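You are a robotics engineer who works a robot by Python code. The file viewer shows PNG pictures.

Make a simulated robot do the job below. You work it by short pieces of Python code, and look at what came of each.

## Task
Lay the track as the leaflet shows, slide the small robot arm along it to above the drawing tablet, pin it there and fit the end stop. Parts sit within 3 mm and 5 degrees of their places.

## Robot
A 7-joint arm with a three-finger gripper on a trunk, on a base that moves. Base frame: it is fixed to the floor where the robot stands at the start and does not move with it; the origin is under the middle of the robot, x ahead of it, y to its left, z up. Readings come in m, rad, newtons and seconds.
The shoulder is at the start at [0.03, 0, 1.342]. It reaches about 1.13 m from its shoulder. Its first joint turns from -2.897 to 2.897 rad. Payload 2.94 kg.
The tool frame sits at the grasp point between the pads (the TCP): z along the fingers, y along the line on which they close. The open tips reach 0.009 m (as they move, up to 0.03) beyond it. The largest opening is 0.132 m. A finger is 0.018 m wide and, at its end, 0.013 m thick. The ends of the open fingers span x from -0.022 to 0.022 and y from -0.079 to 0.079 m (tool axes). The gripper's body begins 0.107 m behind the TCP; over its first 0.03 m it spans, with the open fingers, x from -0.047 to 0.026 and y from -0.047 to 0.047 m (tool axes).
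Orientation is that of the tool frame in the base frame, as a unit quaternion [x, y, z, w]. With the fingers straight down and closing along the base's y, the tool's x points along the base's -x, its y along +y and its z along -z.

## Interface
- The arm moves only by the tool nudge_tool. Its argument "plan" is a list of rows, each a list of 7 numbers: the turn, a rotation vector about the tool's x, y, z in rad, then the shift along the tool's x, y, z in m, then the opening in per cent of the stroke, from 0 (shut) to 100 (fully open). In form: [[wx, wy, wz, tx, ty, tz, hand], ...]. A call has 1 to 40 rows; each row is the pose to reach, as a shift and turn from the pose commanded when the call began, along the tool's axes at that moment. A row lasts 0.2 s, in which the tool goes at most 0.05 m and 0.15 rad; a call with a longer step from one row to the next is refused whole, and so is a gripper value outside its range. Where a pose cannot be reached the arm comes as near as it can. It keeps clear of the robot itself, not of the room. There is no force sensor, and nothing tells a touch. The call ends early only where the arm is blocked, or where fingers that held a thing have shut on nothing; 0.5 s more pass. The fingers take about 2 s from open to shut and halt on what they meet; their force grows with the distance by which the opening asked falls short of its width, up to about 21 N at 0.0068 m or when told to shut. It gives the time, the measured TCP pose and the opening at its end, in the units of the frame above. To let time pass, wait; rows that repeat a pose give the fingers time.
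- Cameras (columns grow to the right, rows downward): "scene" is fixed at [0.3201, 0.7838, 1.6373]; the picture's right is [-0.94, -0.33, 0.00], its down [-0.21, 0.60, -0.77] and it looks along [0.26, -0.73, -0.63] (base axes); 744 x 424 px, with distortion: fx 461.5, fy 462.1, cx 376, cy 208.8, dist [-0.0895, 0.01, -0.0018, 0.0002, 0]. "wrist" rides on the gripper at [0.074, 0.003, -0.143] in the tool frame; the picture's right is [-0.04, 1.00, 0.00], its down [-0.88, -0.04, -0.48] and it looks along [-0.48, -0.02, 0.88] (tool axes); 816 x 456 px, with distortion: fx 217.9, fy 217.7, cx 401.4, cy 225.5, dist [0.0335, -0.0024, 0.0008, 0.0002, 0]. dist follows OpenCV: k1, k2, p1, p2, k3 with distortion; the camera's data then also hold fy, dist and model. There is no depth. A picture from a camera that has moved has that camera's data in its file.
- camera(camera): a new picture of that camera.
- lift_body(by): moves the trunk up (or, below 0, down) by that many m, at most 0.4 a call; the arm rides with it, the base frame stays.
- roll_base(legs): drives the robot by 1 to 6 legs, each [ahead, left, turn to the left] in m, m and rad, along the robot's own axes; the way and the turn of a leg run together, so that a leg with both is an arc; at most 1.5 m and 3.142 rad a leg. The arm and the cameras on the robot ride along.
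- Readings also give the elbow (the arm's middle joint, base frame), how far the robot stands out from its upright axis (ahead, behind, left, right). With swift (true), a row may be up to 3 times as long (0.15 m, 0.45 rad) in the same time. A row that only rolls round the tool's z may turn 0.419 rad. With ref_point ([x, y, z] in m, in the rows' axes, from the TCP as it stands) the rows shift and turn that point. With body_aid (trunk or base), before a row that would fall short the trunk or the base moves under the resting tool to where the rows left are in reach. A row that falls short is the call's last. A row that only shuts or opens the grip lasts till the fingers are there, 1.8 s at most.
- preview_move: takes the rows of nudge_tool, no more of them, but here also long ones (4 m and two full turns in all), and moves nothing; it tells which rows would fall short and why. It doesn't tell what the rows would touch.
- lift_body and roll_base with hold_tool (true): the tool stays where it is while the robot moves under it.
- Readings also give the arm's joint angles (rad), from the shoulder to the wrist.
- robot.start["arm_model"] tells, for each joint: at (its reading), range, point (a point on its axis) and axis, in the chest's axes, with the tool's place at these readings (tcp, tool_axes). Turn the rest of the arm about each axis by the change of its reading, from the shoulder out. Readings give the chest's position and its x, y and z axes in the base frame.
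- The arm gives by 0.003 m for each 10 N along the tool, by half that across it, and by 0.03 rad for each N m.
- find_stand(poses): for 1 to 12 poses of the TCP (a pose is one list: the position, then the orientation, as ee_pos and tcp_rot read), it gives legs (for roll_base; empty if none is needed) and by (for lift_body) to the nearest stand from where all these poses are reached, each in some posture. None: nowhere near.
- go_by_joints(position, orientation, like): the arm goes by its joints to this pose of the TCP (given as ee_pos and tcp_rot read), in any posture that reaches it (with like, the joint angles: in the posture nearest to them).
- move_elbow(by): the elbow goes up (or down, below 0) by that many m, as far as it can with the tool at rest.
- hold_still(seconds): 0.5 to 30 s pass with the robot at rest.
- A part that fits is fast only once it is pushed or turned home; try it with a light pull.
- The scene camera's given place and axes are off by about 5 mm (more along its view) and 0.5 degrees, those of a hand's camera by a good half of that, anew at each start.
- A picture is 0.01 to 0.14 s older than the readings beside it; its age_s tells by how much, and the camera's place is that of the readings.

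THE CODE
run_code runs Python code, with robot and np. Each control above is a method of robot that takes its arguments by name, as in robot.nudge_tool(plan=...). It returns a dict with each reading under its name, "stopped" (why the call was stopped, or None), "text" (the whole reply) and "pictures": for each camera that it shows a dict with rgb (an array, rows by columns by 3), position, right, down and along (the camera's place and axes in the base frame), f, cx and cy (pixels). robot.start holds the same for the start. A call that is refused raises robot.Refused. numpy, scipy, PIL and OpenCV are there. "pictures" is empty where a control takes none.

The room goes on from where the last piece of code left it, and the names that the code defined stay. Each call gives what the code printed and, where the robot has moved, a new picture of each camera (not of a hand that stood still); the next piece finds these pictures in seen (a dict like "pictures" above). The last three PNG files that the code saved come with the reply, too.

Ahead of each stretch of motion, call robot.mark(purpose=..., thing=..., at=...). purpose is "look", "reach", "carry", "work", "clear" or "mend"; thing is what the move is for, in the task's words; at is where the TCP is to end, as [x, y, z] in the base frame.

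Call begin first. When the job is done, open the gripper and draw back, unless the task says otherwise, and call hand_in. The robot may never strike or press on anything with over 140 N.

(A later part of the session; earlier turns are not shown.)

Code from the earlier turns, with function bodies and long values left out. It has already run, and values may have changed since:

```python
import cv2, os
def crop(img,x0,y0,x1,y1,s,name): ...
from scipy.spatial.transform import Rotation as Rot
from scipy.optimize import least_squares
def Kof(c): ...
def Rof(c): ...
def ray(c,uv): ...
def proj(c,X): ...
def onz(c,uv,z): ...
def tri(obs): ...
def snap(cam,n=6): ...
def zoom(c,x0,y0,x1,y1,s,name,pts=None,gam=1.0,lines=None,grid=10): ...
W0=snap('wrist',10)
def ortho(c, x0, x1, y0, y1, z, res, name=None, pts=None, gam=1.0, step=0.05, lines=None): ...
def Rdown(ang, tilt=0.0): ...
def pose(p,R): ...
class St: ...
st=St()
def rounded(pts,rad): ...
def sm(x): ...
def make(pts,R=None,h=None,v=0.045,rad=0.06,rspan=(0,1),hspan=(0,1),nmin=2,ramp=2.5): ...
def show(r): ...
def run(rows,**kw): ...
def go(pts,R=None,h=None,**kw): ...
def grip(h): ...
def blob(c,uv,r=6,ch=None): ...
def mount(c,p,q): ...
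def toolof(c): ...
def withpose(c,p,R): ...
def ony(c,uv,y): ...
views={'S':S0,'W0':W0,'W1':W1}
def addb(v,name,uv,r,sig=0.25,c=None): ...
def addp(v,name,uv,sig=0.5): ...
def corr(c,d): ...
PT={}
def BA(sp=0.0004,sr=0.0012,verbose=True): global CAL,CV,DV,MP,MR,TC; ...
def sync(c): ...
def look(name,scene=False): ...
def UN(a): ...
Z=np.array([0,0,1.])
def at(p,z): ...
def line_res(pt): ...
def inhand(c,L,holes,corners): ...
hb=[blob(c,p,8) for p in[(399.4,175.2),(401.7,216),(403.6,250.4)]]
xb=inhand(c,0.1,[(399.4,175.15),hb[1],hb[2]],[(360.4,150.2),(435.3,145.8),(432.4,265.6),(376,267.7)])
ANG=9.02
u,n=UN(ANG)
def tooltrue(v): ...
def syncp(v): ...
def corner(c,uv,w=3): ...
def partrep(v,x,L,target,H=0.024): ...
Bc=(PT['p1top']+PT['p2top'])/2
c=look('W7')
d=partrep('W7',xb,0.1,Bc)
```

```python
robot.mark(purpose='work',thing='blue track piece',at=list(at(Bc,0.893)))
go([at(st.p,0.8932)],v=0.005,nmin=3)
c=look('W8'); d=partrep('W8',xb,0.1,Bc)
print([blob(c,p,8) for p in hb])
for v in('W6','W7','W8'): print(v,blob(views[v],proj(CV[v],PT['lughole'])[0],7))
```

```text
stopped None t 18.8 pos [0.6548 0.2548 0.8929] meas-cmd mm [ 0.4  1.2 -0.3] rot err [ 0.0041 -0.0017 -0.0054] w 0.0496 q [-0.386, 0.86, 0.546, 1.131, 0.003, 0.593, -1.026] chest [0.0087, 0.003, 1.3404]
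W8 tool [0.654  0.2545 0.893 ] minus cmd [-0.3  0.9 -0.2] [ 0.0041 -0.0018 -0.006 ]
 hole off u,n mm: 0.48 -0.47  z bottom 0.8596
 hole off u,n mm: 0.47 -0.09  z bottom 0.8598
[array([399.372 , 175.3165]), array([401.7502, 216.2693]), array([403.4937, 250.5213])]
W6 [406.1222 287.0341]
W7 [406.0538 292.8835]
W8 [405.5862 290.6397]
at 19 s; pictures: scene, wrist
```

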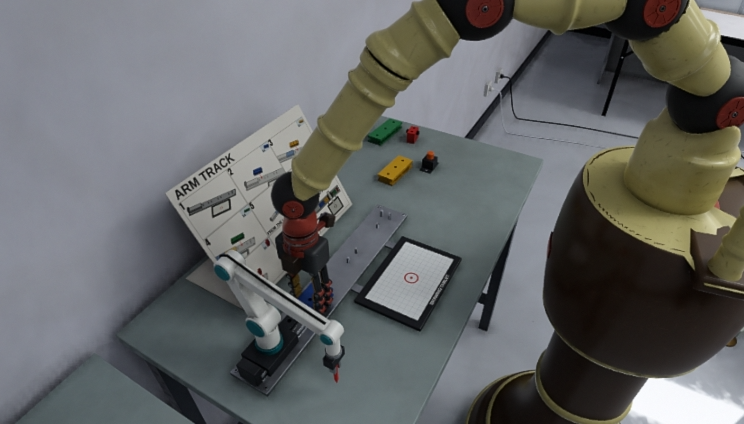

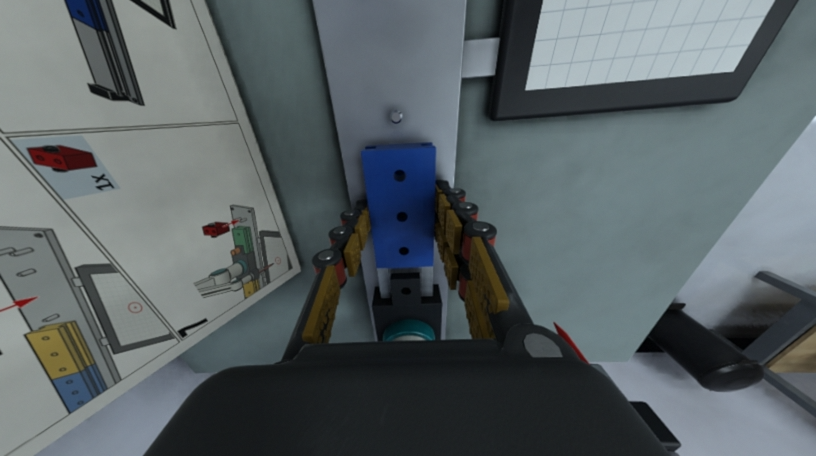

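```python
addp('W7','p3top',(396.0,118.3),.4)
for v in('W7','W8'):
    addb(v,'lughole',proj(CV[v],PT['lughole'])[0],7,.3)
    for k in('tabc','tD'): addp(v,k,corner(CV[v],proj(CV[v],PT[k])[0]),.7)
BA(verbose=True)
print(PT['lughole'],PT['p3top'],PT['tab'])
for v in('W7','W8'): partrep(v,xb,0.1,Bc)
zoom(CV['W7'],365,255,450,315,15,'a.png',gam=0.6,grid=5)
zoom(CV['W3'],385,305,435,345,20,'b.png',gam=0.7,grid=5)
```

```text
cost 20.37512680302971 n 146 scene [ 0.0021  0.0068 -0.0046 -0.0018 -0.006  -0.0098] hand [ 0.0008 -0.0012 -0.0013  0.0015 -0.0053  0.0058]
W0 [ 0.     -0.      0.0001 -0.     -0.0004 -0.0001]
W1 [-0.0002  0.      0.0003  0.0002  0.0004 -0.0006]
W2 [ 0.0003 -0.0002 -0.0003  0.0001 -0.0004  0.0003]
W3 [-0.0001  0.0001  0.     -0.0002 -0.0002 -0.0001]
W4 [ 0.0001  0.0003 -0.0002 -0.0003  0.0006  0.0001]
W5 [ 0.0003  0.0003  0.0001 -0.0005  0.0003  0.0006]
W6 [-0.0001 -0.0002  0.      0.0004 -0.0002  0.0002]
W7 [-0.     -0.0002 -0.0004  0.0003 -0.0001  0.0002]
W8 [-0.0001 -0.0002  0.0002  0.0002 -0.0002 -0.0003]
[0.6655 0.3225 0.8917] [0.6438 0.1865 0.8711] [0.478  0.1008 0.8591]
 hole off u,n mm: -0.03 0.00  z bottom 0.8569
 hole off u,n mm: -0.03 0.40  z bottom 0.8573
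 hole off u,n mm: 0.53 -0.20  z bottom 0.8595
 hole off u,n mm: 0.53 0.17  z bottom 0.8597
at 19 s; pictures: a.png, b.png
```

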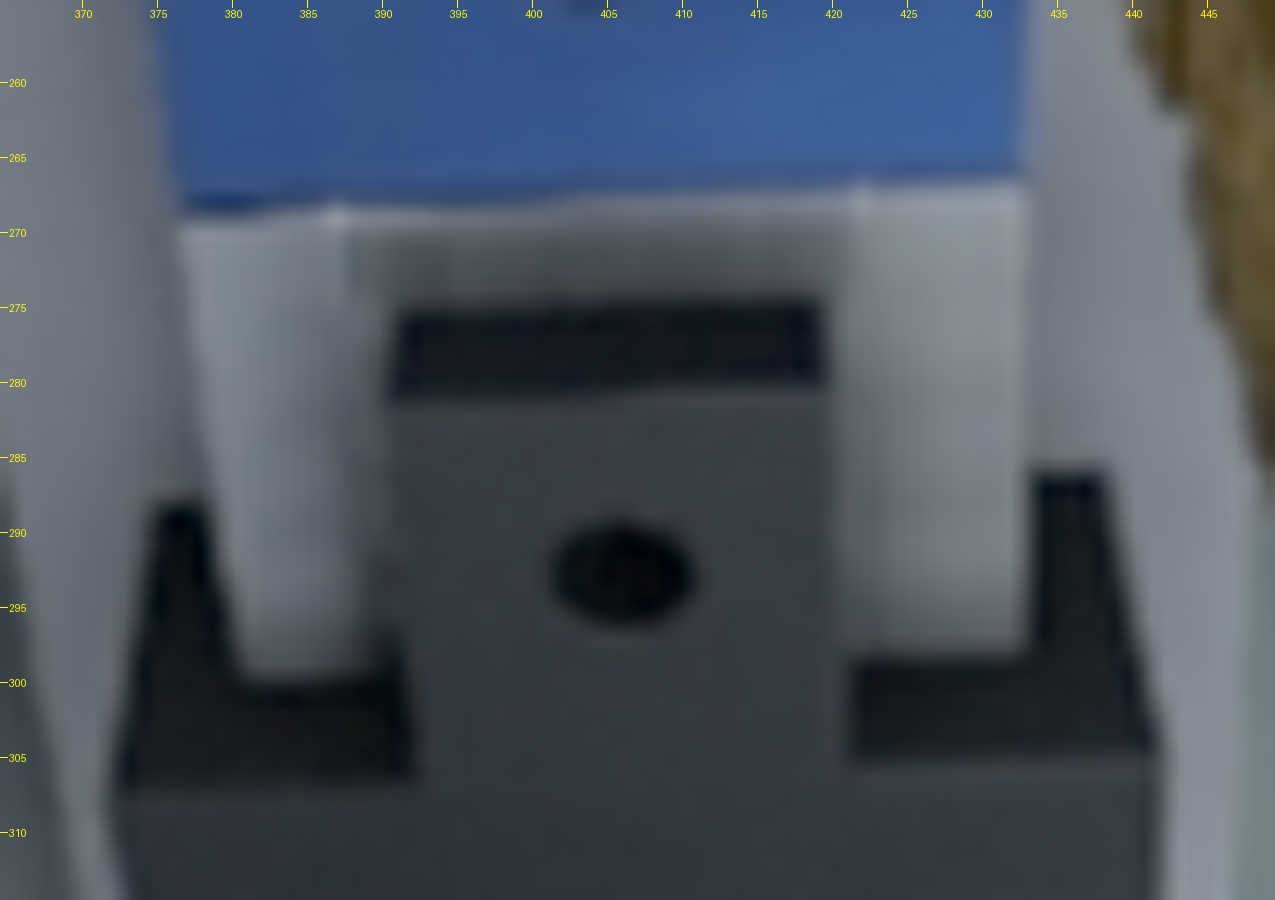

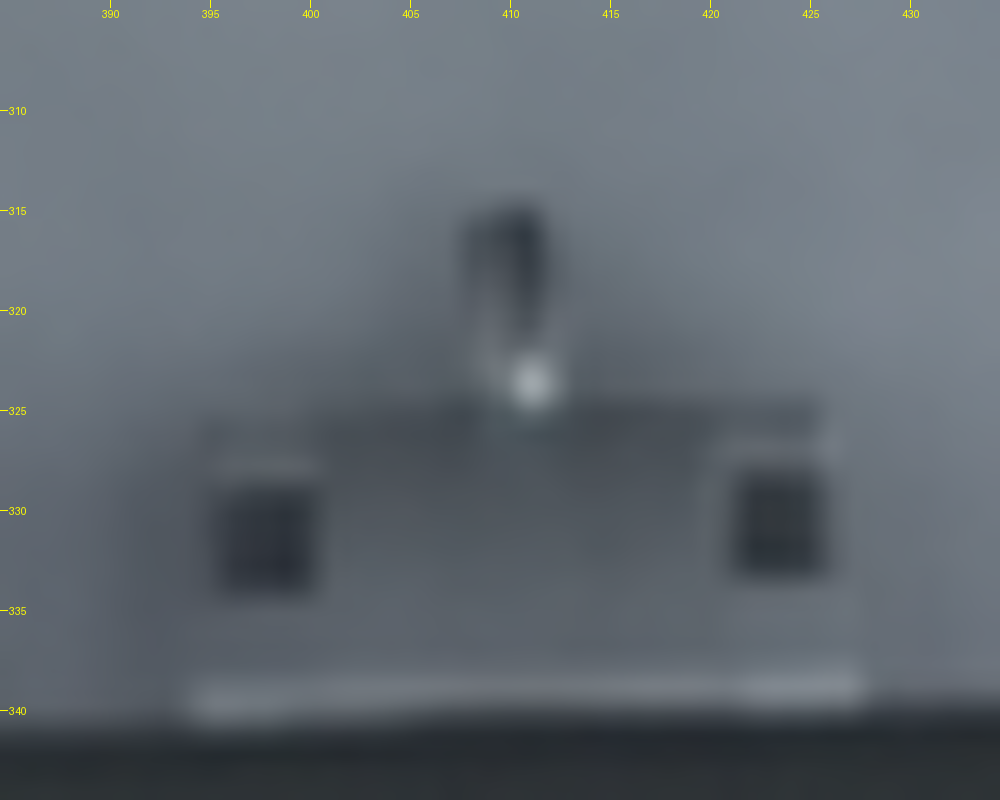

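```python
def onu(c,uv,U):
    d=ray(c,uv); return c['position']+d*(U-c['position']@u)/(d@u)
def onn(c,uv,N):
    d=ray(c,uv); return c['position']+d*(N-c['position']@n)/(d@n)
Bc=(PT['p1top']+PT['p2top'])/2
U=Bc@u+0.0503
print(onu(CV['W3'],(410,324.8),U),onu(CV['W3'],(410.5,338.3),U),onu(CV['W7'],(404.5,267.8),U))
t=onz(CV['W7'],(426,305.3),0.8917); print(t,t@u-PT['lughole']@u,onu(CV['W7'],(426,298.3),t@u),onu(CV['W7'],(436,285.7),t@u))
for uv in[(371.8,307.4),(442.3,305),(390.3,281.4),(419.8,280.2),(401.3,293),(410.8,293)]:
    q=onz(CV['W7'],uv,0.8917)-PT['lughole']; print(uv,q@u,q@n)
```

```text
[0.6626 0.3032 0.8579] [0.6626 0.3032 0.8807] [0.6627 0.3032 0.8811]
[0.6508 0.3412 0.8917] 0.016162634510165474 [0.65   0.3413 0.8835] [0.6385 0.3432 0.8677]
(371.8, 307.4) 0.016087645614554554 0.0322503750826252
(442.3, 305) 0.016524640943580585 -0.03221386990867988
(390.3, 281.4) -0.014263597605379423 0.012771014128876572
(419.8, 280.2) -0.014209431440778804 -0.012330347651546825
(401.3, 293) -0.00029622681678262463 0.004190522660931711
(410.8, 293) 0.00016605714445416277 -0.004157251784251988
at 19 s; pictures: none, as the robot has not moved
```

```python
robot.mark(purpose='work',thing='blue track piece',at=list(at(Bc,0.890)))
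go([at(st.p,0.9055)],v=0.006,nmin=3)
go([at(st.p,0.897)],v=0.004,nmin=3)
if abs(st.m[2]-st.p[2])<0.0025:
    go([at(st.p,0.8795)],v=0.004,nmin=5)
c=look('W9'); d=partrep('W9',xb,0.1,Bc)
print([blob(c,p,8) for p in hb],blob(c,proj(c,PT['lughole'])[0],7))
```

```text
stopped None t 20.0 pos [0.6524 0.254  0.9045] meas-cmd mm [-2.   0.4 -1. ] rot err [ 0.0028 -0.0002 -0.0054] w 0.0496 q [-0.386, 0.84, 0.545, 1.143, 0.003, 0.606, -1.026] chest [0.0084, 0.003, 1.3405]
stopped None t 21.1 pos [0.6553 0.2556 0.8947] meas-cmd mm [ 0.9  2.  -2.3] rot err [ 0.0041 -0.0017 -0.0054] w 0.0496 q [-0.384, 0.857, 0.545, 1.133, 0.005, 0.599, -1.028] chest [0.0083, 0.003, 1.3405]
stopped None t 22.7 pos [0.6541 0.2542 0.8893] meas-cmd mm [-0.3  0.6  9.8] rot err [ 0.0028 -0.0002 -0.0054] w 0.0496 q [-0.386, 0.885, 0.538, 1.108, 0.003, 0.607, -1.026] chest [0.0027, 0.0022, 1.3416]
W9 tool [0.6552 0.2534 0.8907] minus cmd [ 0.8 -0.1 11.2] [ 0.0038  0.0005 -0.0032]
 hole off u,n mm: -0.84 0.74  z bottom 0.8573
 hole off u,n mm: -0.84 0.94  z bottom 0.8575
[array([399.4454, 175.3529]), array([401.8216, 216.53  ]), array([403.5248, 250.9114])] [406.3115 293.507 ]
at 23 s; pictures: scene, wrist
```

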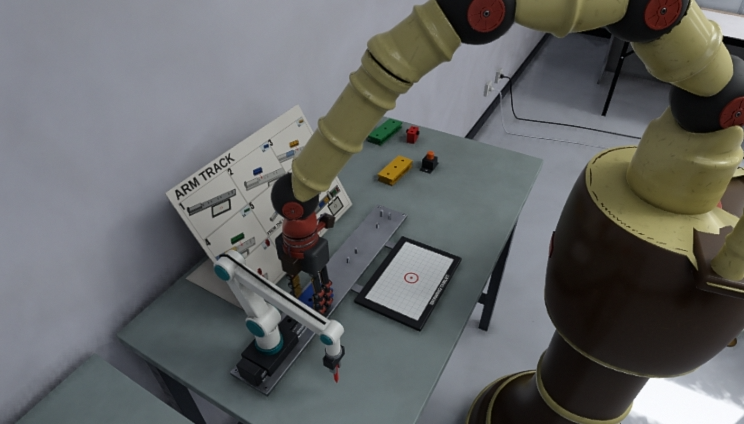

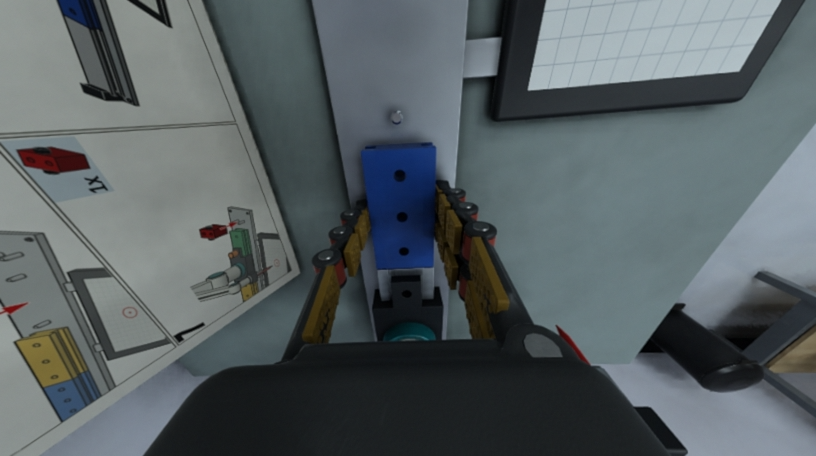

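```python
def vert(dzs):
    return run([[0,0,0]+[float(x) for x in st.R.inv().apply([0,0,dz])]+[float(st.h)] for dz in dzs])
robot.mark(purpose='work',thing='blue track piece',at=list(at(Bc,0.892)))
vert([0.003,0.007,0.010,0.0115,0.0125])
c=look('W10'); d=partrep('W10',xb,0.1,Bc)
print([blob(c,p,8) for p in hb],blob(c,proj(c,PT['lughole'])[0],7))
zoom(c,365,255,450,315,12,'a.png',gam=0.6,grid=5)
```

```text
stopped None t 24.2 pos [0.6538 0.2554 0.8902] meas-cmd mm [-0.6  1.8 -1.8] rot err [ 0.0041 -0.0017 -0.0054] w 0.0496 q [-0.386, 0.862, 0.548, 1.129, 0.005, 0.592, -1.028] chest [0.0093, 0.005, 1.3402]
W10 tool [0.6546 0.2542 0.8909] minus cmd [ 0.2  0.7 -1.1] [ 0.0033 -0.0026 -0.0051]
 hole off u,n mm: -0.15 0.05  z bottom 0.8575
 hole off u,n mm: -0.16 0.37  z bottom 0.8577
[array([399.3903, 175.3569]), array([401.7662, 216.537 ]), array([403.4766, 250.8979])] [405.5933 291.726 ]
at 24 s; pictures: scene, wrist, a.png
```

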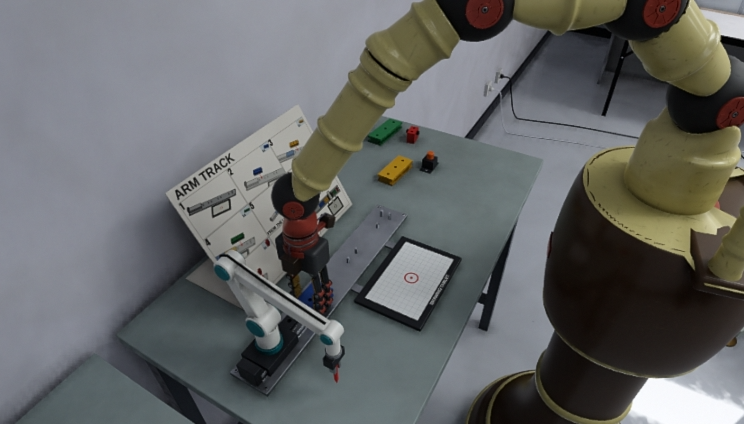

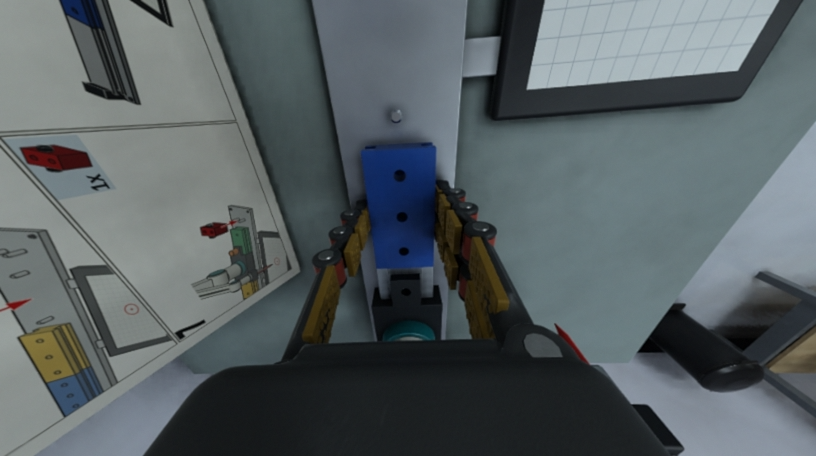

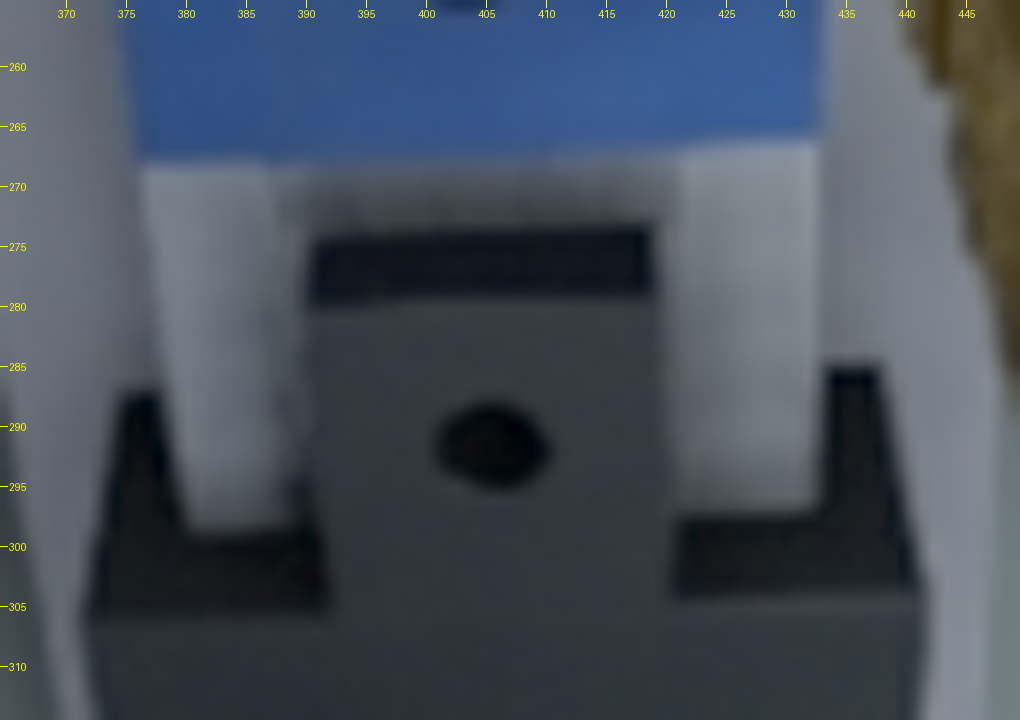

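```python
def gray(c): return cv2.cvtColor(c['rgb'],cv2.COLOR_RGB2GRAY)
def relpose(va,vb,regs,out=True):
    ca,cb=CV[va],CV[vb]; ga,gb=gray(ca),gray(cb); X=[];U0=[]
    for (x0,y0,x1,y1,z,N) in regs:
        m=np.zeros_like(ga); m[y0:y1,x0:x1]=255
        p=cv2.goodFeaturesToTrack(ga,N,0.02,4,mask=m)
        if p is None: continue
        for q in p[:,0]: U0.append(q); X.append(onz(ca,q,z))
    U0=np.float32(U0); X=np.array(X); G=np.float32(proj(cb,X))
    U1,ok,err=cv2.calcOpticalFlowPyrLK(ga,gb,U0,G.copy(),winSize=(13,13),maxLevel=0,flags=cv2.OPTFLOW_USE_INITIAL_FLOW,criteria=(3,60,0.002))
    k=ok[:,0]>0
    s=least_squares(lambda d:(proj(corr(cb,d),X[k])-U1[k]).ravel(),np.zeros(6),x_scale=0.001,loss='soft_l1',f_scale=0.2)
    CV['_t']=corr(cb,s.x); pa,Ra=tooltrue(va); pb,Rb=tooltrue('_t')
    if out: print(va,'->',vb,'du,dn,dz mm',np.round([(pb-pa)@u*1e3,(pb-pa)@n*1e3,(pb-pa)[2]*1e3],2),'dR',(Rb*Ra.inv()).as_rotvec().round(4),'rms',np.sqrt(np.mean(s.fun**2)).round(2),k.sum())
    return pb,Rb
regs=[(520,10,730,95,0.8591,30),(385,105,410,130,0.871,4),(398,285,414,300,0.8917,3),(640,280,810,400,0.1,15),(460,35,500,85,0.853,4)]
for v in('W7','W8','W10'): relpose('W9',v,regs)
```

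```text
W9 -> W7 du,dn,dz mm [-0.26 -0.27  0.87] dR [ 0.0027 -0.0015 -0.0004] rms 0.29 52
W9 -> W8 du,dn,dz mm [ 0.28 -0.35  3.14] dR [ 0.001  -0.0019 -0.0001] rms 0.5 52
W9 -> W10 du,dn,dz mm [ 0.53 -0.38  1.43] dR [ 0.0014 -0.0024  0.0005] rms 0.44 52
at 24 s; pictures: none, as the robot has not moved
```

```python
vert([0.0008,0.0016])
c=look('W11')
print([blob(c,p,8) for p in hb],blob(c,proj(c,PT['lughole'])[0],7))
relpose('W10','W11',regs); relpose('W9','W11',regs);
```

```text
stopped None t 24.8 pos [0.6542 0.2545 0.8921] meas-cmd mm [-0.2  0.9 -1.5] rot err [ 0.0041 -0.0017 -0.0054] w 0.0496 q [-0.384, 0.859, 0.548, 1.133, 0.005, 0.592, -1.03] chest [0.0094, 0.005, 1.3403]
W11 tool [0.6543 0.2548 0.8928] minus cmd [-0.1  1.2 -0.8] [ 0.0037 -0.0025 -0.005 ]
[array([399.3734, 175.3476]), array([401.7771, 216.5255]), array([403.4782, 250.9129])] [405.6501 291.1535]
W10 -> W11 du,dn,dz mm [-0.59  0.03  1.26] dR [ 0.0003  0.0011 -0.0001] rms 0.44 56
W9 -> W11 du,dn,dz mm [-0.06 -0.4   2.76] dR [ 0.0021 -0.0019  0.0006] rms 0.37 52
at 25 s; pictures: scene, wrist
```

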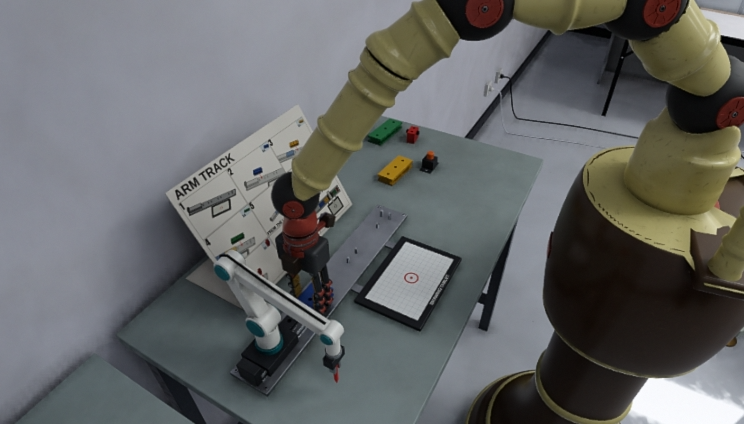

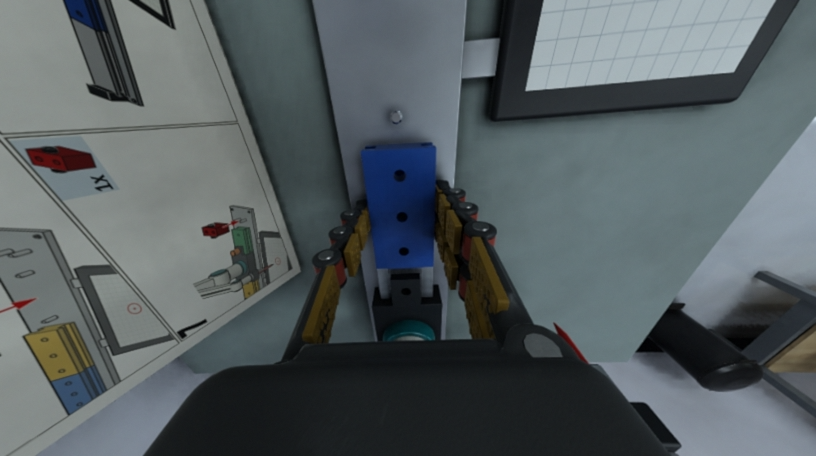

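```python
robot.mark(purpose='work',thing='blue track piece',at=list(at(Bc,0.889)))
go([at(st.p,0.8845)-0.0005*u],v=0.004,nmin=4)
robot.mark(purpose='clear',thing='blue track piece',at=list(at(Bc,0.93)))
dz=st.R.inv().apply([0,0,0.0045])
run([[0,0,0]+list(map(float,dz))+[0.],[0,0,0]+list(map(float,dz))+[55.]])
for v in('W9','W10','W11'): views.pop(v)
Y=(PT['y1']+PT['y2']+PT['y3'])/3; d=PT['y3']-PT['y1']; ay=np.degrees(np.arctan2(d[0],d[1])); print(Y,ay)
if st.r['width']>0.068:
    robot.mark(purpose='reach',thing='yellow track piece',at=list(at(Y,0.880)))
    go([at(st.p,0.96),at(Y,0.96),at(Y,0.915)],Rdown(ay),rad=0.04,rspan=(0.1,0.9))
    c=look('Y1'); S=snap('scene',4); zoom(S,260,260,370,350,10,'c.png')
    for k in ('y1','y2','y3'): print(proj(c,PT[k])[0],addb('Y1',k,proj(c,PT[k])[0],8))
    zoom(c,380,60,600,260,5,'a.png')
```

```text
stopped None t 25.8 pos [0.6548 0.2546 0.8899] meas-cmd mm [0.5 1.5 5.4] rot err [ 0.0028 -0.0002 -0.0054] w 0.0496 q [-0.384, 0.876, 0.541, 1.119, 0.005, 0.6, -1.028] chest [0.0056, 0.0031, 1.3409]
stopped None t 27.0 pos [0.6554 0.2536 0.8889] meas-cmd mm [ 1.1  0.5 -0.1] rot err [-0.0013  0.0015 -0.0054] w 0.0724 q [-0.384, 0.873, 0.545, 1.121, 0.003, 0.597, -1.028] chest [0.0086, 0.0043, 1.3398]
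[ 0.6436 -0.29    0.8709] 12.823404611753416
stopped None t 31.4 pos [ 0.6428 -0.2871  0.9138] meas-cmd mm [-0.8  2.9 -1.2] rot err [-0.0016 -0.0012 -0.0028] w 0.0724 q [0.44, 0.831, 0.541, 1.14, 0.002, 0.623, -1.787] chest [0.0081, -0.0022, 1.3406]
Y1 tool [ 0.6429 -0.2879  0.915 ] minus cmd [-0.7  2.1 -0. ] [ 0.0001 -0.0029 -0.0026]
[397.8288 150.6654] [398.2838 150.4778]
[400.3269 198.2718] [400.9017 198.9788]
[402.9364 237.6609] [403.0267 238.4337]
at 31 s; pictures: scene, wrist, c.png, a.png
```

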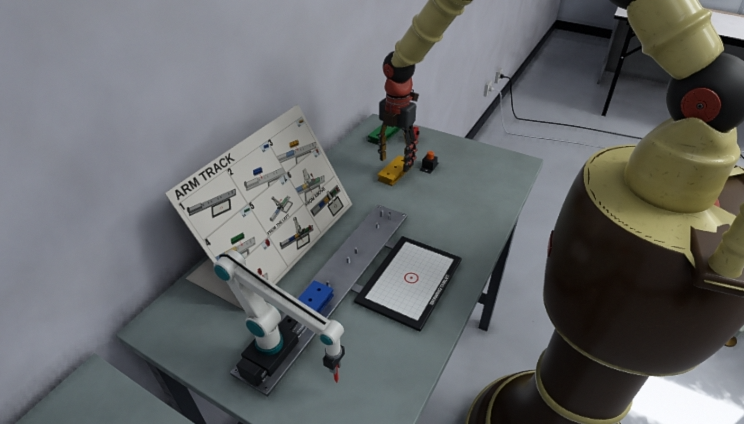

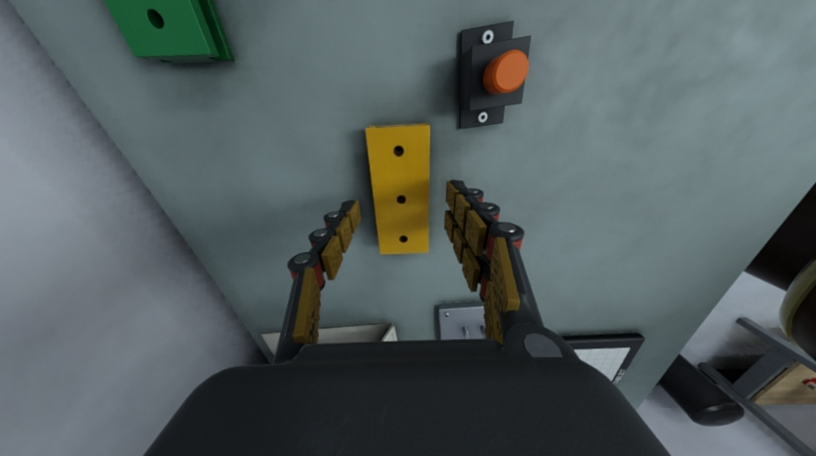

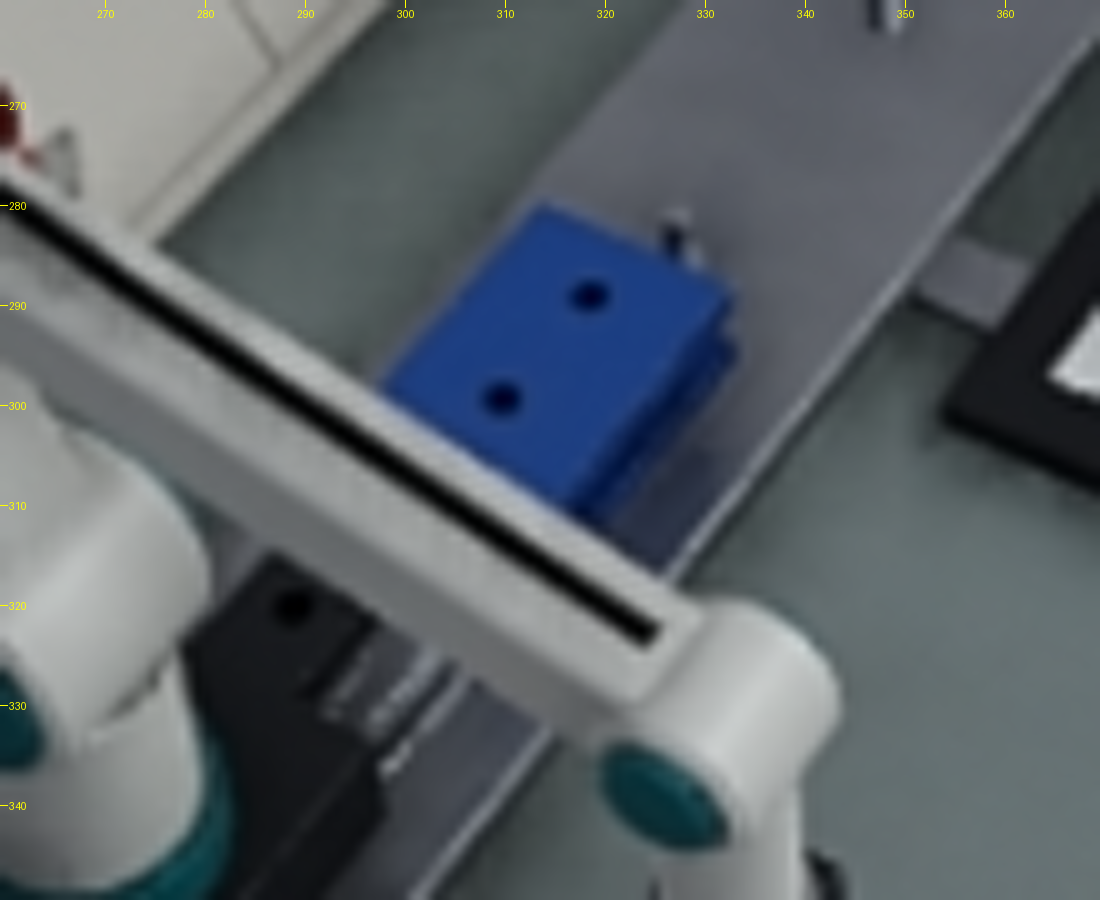

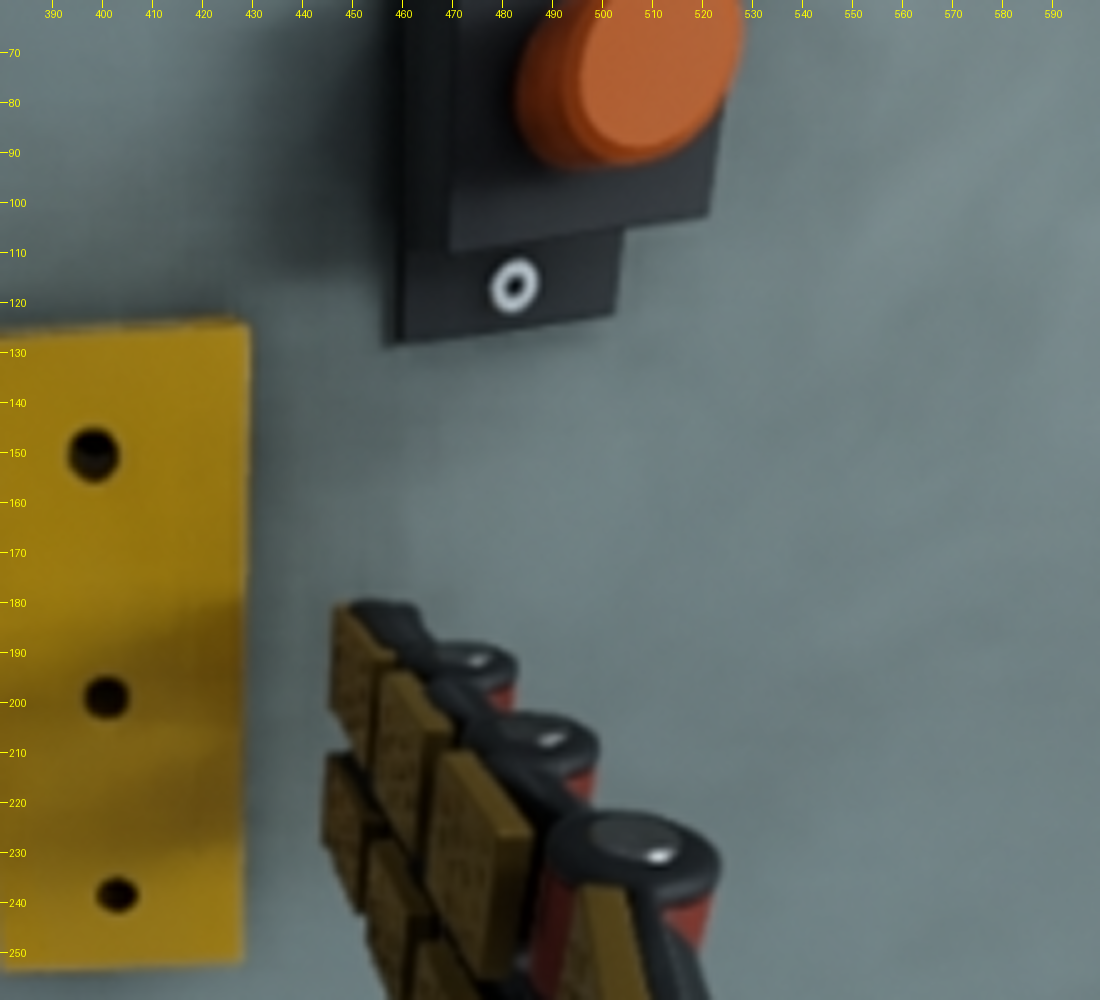

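```python
print('blue seat',[onz(CV['S'],blob(S,p,3.5),0.881) for p in[(318.5,289),(309.6,299.3)]],PT['p2top'],Bc)
addb('Y1','g3',proj(c,PT['g3'])[0],13,.4)
zoom(c,450,15,540,135,9,'b.png',pts=proj(c,PT['pin']))
BA(verbose=False)
Y=(PT['y1']+PT['y2']+PT['y3'])/3; d=PT['y3']-PT['y1']; ay=np.degrees(np.arctan2(d[0],d[1])); print(Y,ay,np.linalg.norm(d))
syncp('Y1')
go([at(Y,0.880)],Rdown(ay),v=0.02)
c=look('Y2')
for k in ('y1','y2','y3'): print(proj(c,PT[k])[0],addb('Y2',k,proj(c,PT[k])[0],9))
grip(0)
c=snap('wrist',3)
zoom(c,340,115,460,285,6,'a.png')
```

```text
blue seat [array([0.6487, 0.221 , 0.881 ]), array([0.6539, 0.2531, 0.881 ])] [0.6495 0.2219 0.8711] [0.6545 0.2535 0.8711]
cost 22.497371435602233 n 154 scene [ 0.0018  0.008  -0.0046 -0.0009 -0.0057 -0.0099] hand [ 0.001  -0.0014 -0.0011  0.0004 -0.0057  0.0053]
[ 0.6434 -0.2898  0.8713] 13.012390310701182 0.08407061813278711
sync dp mm [-0.8  2.2 -0.7] dR [-0.0001 -0.0025 -0.003 ]
stopped None t 32.3 pos [ 0.6435 -0.2928  0.8781] meas-cmd mm [ 0.1 -3.  -1.9] rot err [0.     0.     0.0017] w 0.0724 q [0.447, 0.902, 0.541, 1.093, 0.003, 0.599, -1.794] chest [0.0079, -0.003, 1.3409]
Y2 tool [ 0.6438 -0.2931  0.8788] minus cmd [ 0.4 -3.3 -1.2] [ 0.0011 -0.0003  0.0012]
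[400.8539 167.1401] [400.265  165.9889]
[403.4429 221.7081] [403.0933 220.8956]
[405.7402 264.8312] [405.3049 264.3261]
stopped None t 33.7 pos [ 0.6433 -0.2922  0.8795] meas-cmd mm [-0.1 -2.4 -0.5] rot err [0.0031 0.0025 0.0005] w 0.0493 q [0.447, 0.906, 0.538, 1.089, 0.005, 0.606, -1.794] chest [0.0077, -0.0023, 1.3402]
at 34 s; pictures: scene, wrist, b.png, a.png
```

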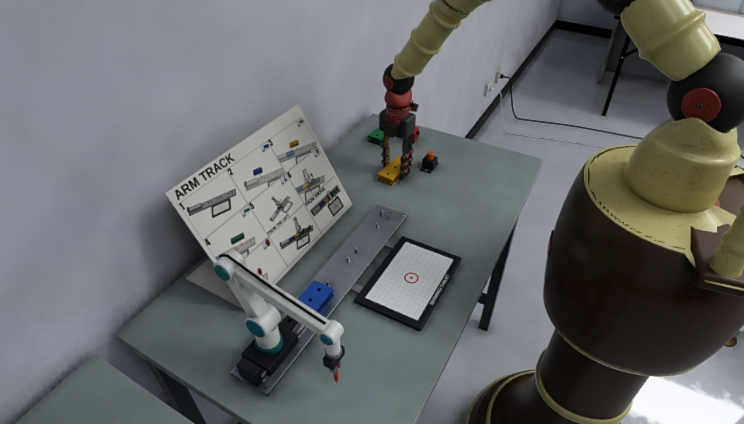

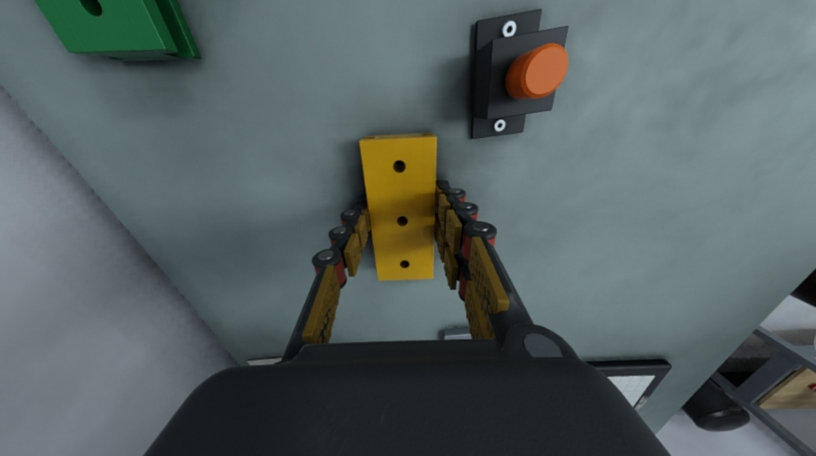

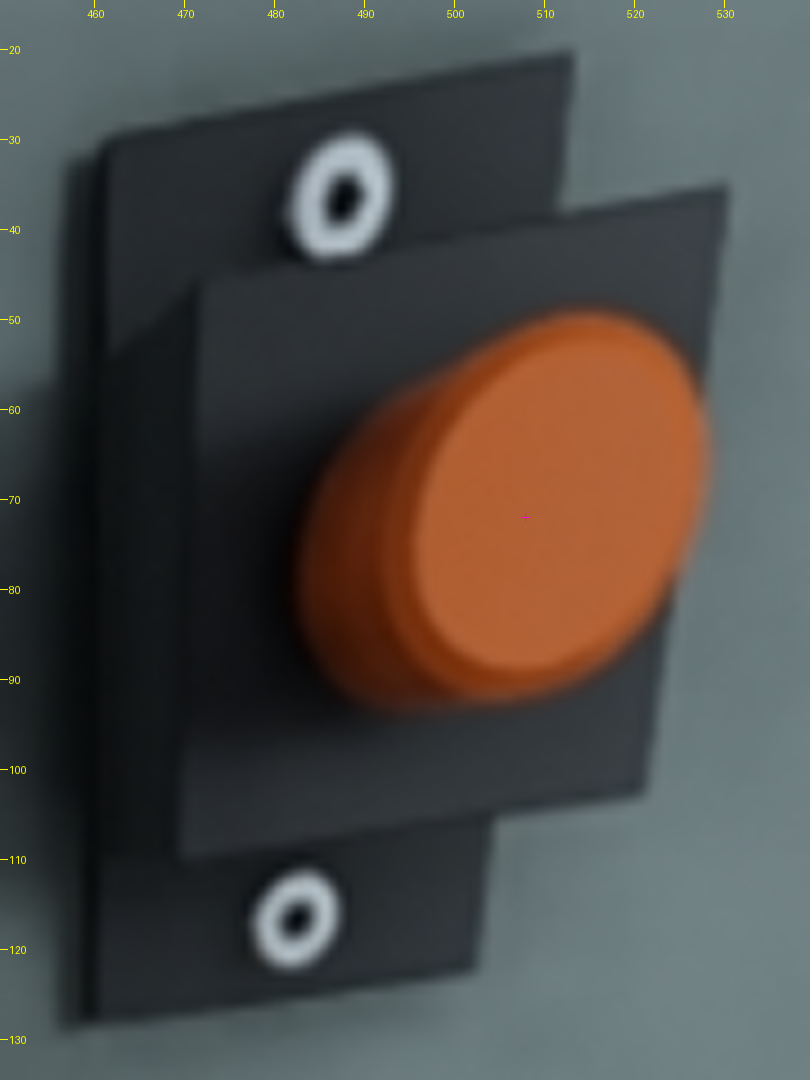

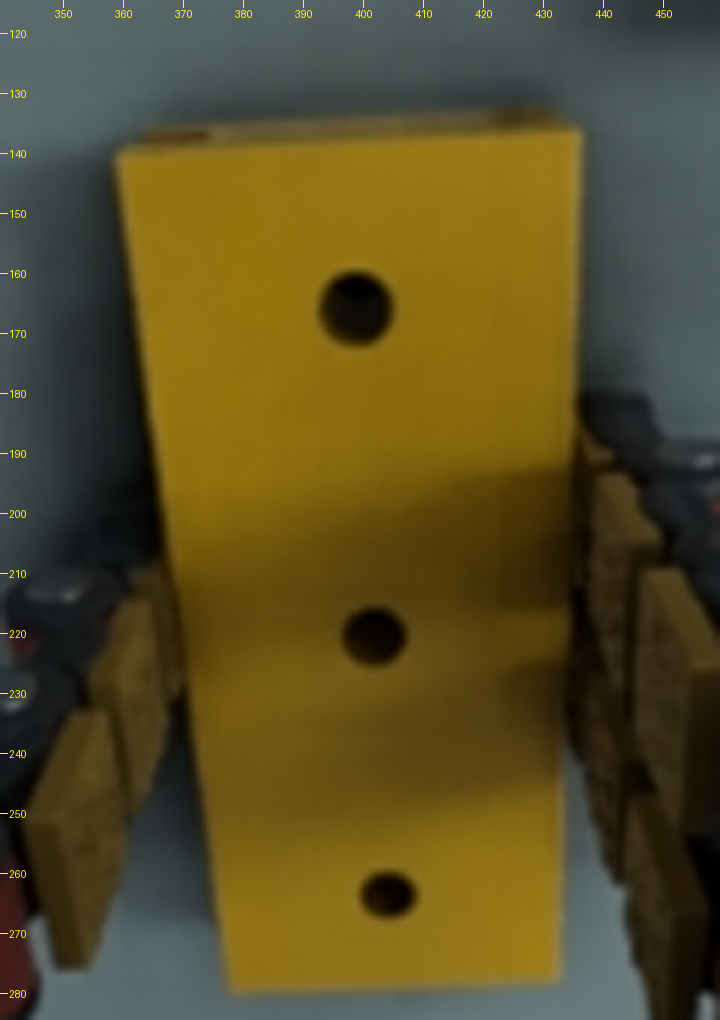

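```python
hy=[blob(c,p,8) for p in[(399,166),(402,220.5),(404.2,263.5)]]; print(hy)
xy=inhand(c,0.12,hy,[(358.5,140),(436.6,135.7),(432.8,277.9),(377.6,280)])
dRs=Rot.from_rotvec([-0.0026,0.0032,0.0044])
syncs={1:[-2.2,.2,1.4],4:[1.8,.2,3.4],5:[1,.9,-1.8],6:[0,-1.5,-.1],17:[-.8,2.2,-.7]}
p=st.log[0][0].copy(); E=[]
for i,(cp,cR,mp,mq) in enumerate(st.log):
    if i>0: p=p+dRs.inv().apply(cp-st.log[i-1][0]-np.array(syncs.get(i,[0,0,0]))/1e3)
    R=cR if i==0 else dRs.inv()*cR
    print(i,p,((np.array(mp)-p)*1e3).round(1),(Rot.from_quat(mq)*R.inv()).as_rotvec().round(4))
print(toolof(W0)[0],toolof(W0)[1].as_quat())
```

```text
[array([398.98  , 165.9535]), array([401.9996, 220.3764]), array([404.2965, 263.6418])]
in hand [-0.0024 -0.      0.0082  0.0013  0.0046  0.0004] cost 0.5796723170770206
0 [ 0.464 -0.463  0.965] [-2.1 -0.4  1.3] [-0.0025  0.0031  0.0063]
1 [ 0.4729 -0.4657  0.8786] [-2.5  0.8  2.9] [ 0.0012 -0.0015 -0.0011]
2 [ 0.4729 -0.4657  0.8786] [-2.5  0.5  3.1] [-0.0026  0.0032  0.0017]
3 [0.6314 0.074  0.9455] [-1.9  0.4  1.6] [-0.0024  0.006   0.0051]
4 [0.658  0.2528 0.9167] [-2.8  0.9  0.8] [ 0.0015  0.0015 -0.001 ]
5 [0.6569 0.2518 0.9077] [-2.8  1.7  0.7] [ 0.0015  0.0015 -0.001 ]
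6 [0.6571 0.2531 0.8977] [-2.3  1.3  0.2] [ 0.0002  0.003  -0.001 ]
7 [0.6572 0.2531 0.8831] [-2.4  0.9  7.3] [ 0.0002  0.003  -0.001 ]
8 [0.6572 0.2531 0.8928] [-2.4  1.7  0.1] [ 0.0015  0.0015 -0.001 ]
9 [0.6571 0.2531 0.9051] [-4.7  0.9 -0.6] [ 0.0002  0.003  -0.001 ]
10 [0.6571 0.2531 0.8966] [-1.8  2.5 -1.9] [ 0.0015  0.0015 -0.001 ]
11 [0.6572 0.2532 0.8791] [-3.1  1.  10.2] [ 0.0002  0.003  -0.001 ]
12 [0.6572 0.2531 0.8916] [-3.4  2.3 -1.4] [ 0.0015  0.0015 -0.001 ]
13 [0.6572 0.2531 0.8932] [-3.   1.4 -1.1] [ 0.0015  0.0015 -0.001 ]
14 [0.6571 0.2526 0.8841] [-2.3  2.   5.8] [ 0.0002  0.003  -0.001 ]
15 [0.6571 0.2526 0.8886] [-1.7  1.   0.3] [-0.0039  0.0047 -0.001 ]
16 [ 0.644  -0.2905  0.9131] [-1.2  3.4  0.7] [-0.0042  0.002   0.0016]
17 [ 0.6446 -0.2924  0.8788] [-1.1 -0.4 -0.7] [-0.0026  0.0032  0.0061]
18 [ 0.6446 -0.2924  0.8788] [-1.3  0.2  0.7] [0.0005 0.0057 0.0049]
[ 0.1888 -0.4845  1.1487] [-0.0002 -1.     -0.001   0.    ]
at 34 s; pictures: none, as the robot has not moved
```

```python
st.p=st.p+np.array([0.0008,-0.0015,0])
Yc=(PT['p3top']+PT['p4top'])/2; print(Yc)
T=Yc-0.0028*u
robot.mark(purpose='carry',thing='yellow track piece',at=list(at(T,0.889)))
go([at(st.p,0.95),at(T,0.95),at(T,0.917)],Rdown(ANG-0.15),rad=0.045,rspan=(0.1,0.9),ramp=4)
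c=look('Y3'); d=partrep('Y3',xy,0.12,Yc)
print([blob(c,p,8) for p in hy])
zoom(c,340,60,470,330,4,'a.png',pts=proj(c,[PT['p5top'],at(PT['p2top'],.881),at(Bc,.881)]))
p=proj(c,PT['p5top'])[0].astype(int); zoom(c,p[0]-20,p[1]-20,p[0]+20,p[1]+20,15,'b.png',grid=5); print(proj(c,PT['p5top']))
```

```text
[0.637  0.1449 0.871 ]
stopped None t 38.1 pos [0.638  0.1415 0.9166] meas-cmd mm [ 1.4 -0.6 -0.4] rot err [ 0.0043  0.0011 -0.0009] w 0.0493 q [-0.227, 0.705, 0.621, 1.286, 0.007, 0.52, -1.196] chest [0.0092, 0.0023, 1.3394]
Y3 tool [0.6379 0.1414 0.9173] minus cmd [ 1.3 -0.7  0.3] [ 0.0045 -0.0011 -0.0019]
 hole off u,n mm: -0.94 1.48  z bottom 0.8851
 hole off u,n mm: -0.94 1.46  z bottom 0.8851
[array([398.9418, 166.0165]), array([402.0357, 220.5439]), array([404.2778, 263.65  ])]
[[398.8993 105.9171]]
at 38 s; pictures: scene, wrist, a.png, b.png
```

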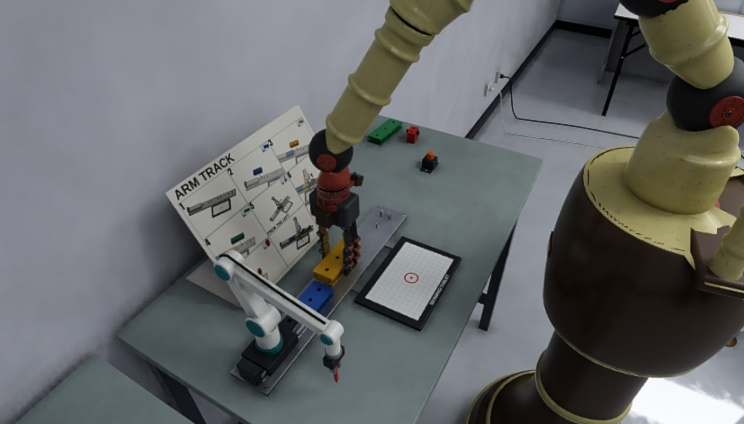

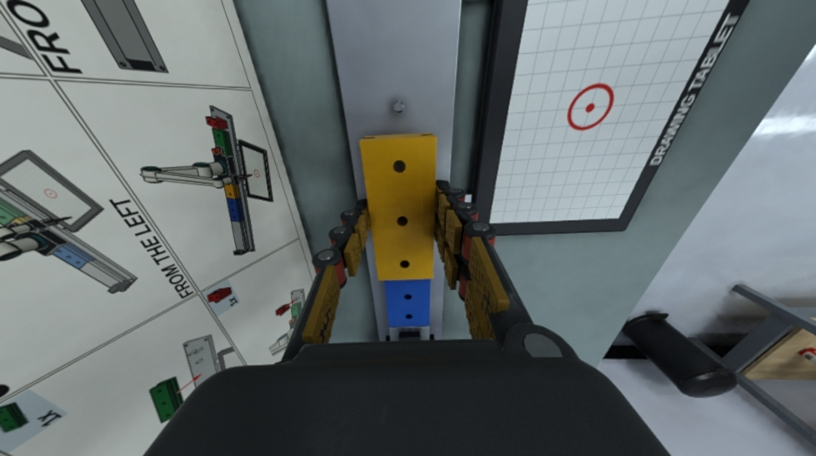

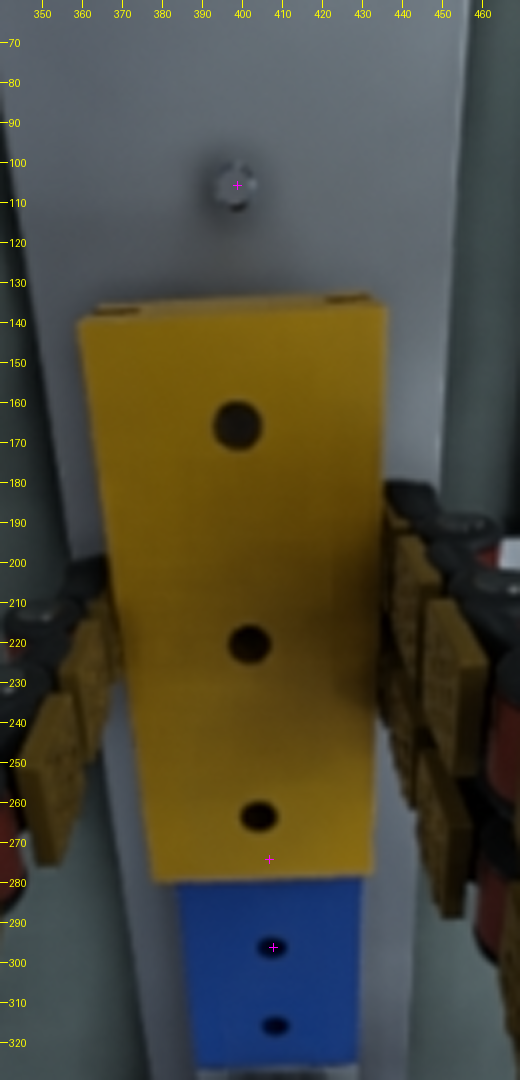

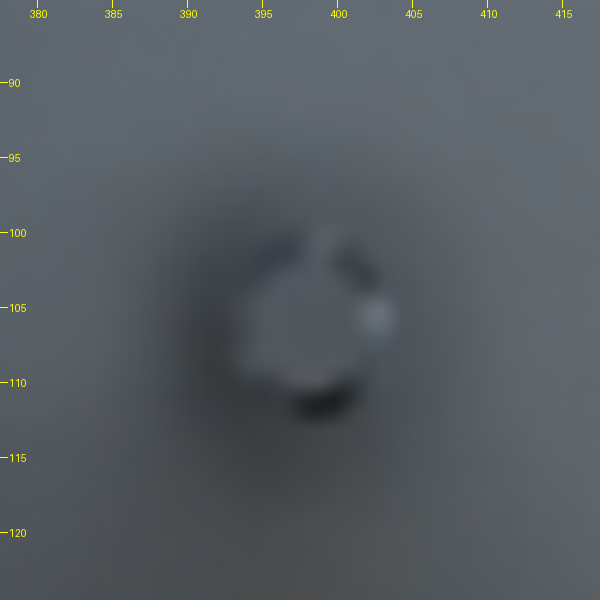

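```python
addp('Y3','p5top',(398.3,106.1),.3); addp('Y3','tab',blob(c,proj(c,PT['tab'])[0],7,ch=1),.3)
d=0.0005*u-0.0009*n
go([st.p+d-0.004*Z,st.p+d-0.020*Z],v=0.004,rad=0.002)
c=look('Y4'); d=partrep('Y4',xy,0.12,Yc); h=[blob(c,p,8) for p in hy]; print(h)
if toolof(views['Y4'])[0][2]-st.p[2]<0.002 and np.abs(np.array(h)-hy).max()<0.8:
    robot.mark(purpose='work',thing='yellow track piece',at=list(at(T,0.889)))
    go([at(st.p,0.8825)],v=0.004)
    c=look('Y5'); d=partrep('Y5',xy,0.12,Yc); print([blob(c,p,8) for p in hy])
zoom(c,340,80,470,340,4,'a.png',pts=proj(c,[PT['p5top'],at(PT['p2top'],.881),at(Bc,.881)]))
```

```text
stopped None t 40.2 pos [0.6369 0.1419 0.8975] meas-cmd mm [ 1.1 -0.9  0.5] rot err [-0.0004 -0.0056 -0.0009] w 0.0493 q [-0.23, 0.737, 0.63, 1.269, -0.005, 0.494, -1.178] chest [0.0096, 0.0022, 1.3394]
Y4 tool [0.6359 0.1427 0.8975] minus cmd [ 0.1 -0.   0.5] [-0.0008 -0.0054 -0.0018]
 hole off u,n mm: -0.06 -0.55  z bottom 0.8654
 hole off u,n mm: -0.06 -0.58  z bottom 0.8651
[array([398.7626, 162.0951]), array([401.8473, 218.4469]), array([404.1518, 264.7274])]
at 40 s; pictures: scene, wrist, a.png
```

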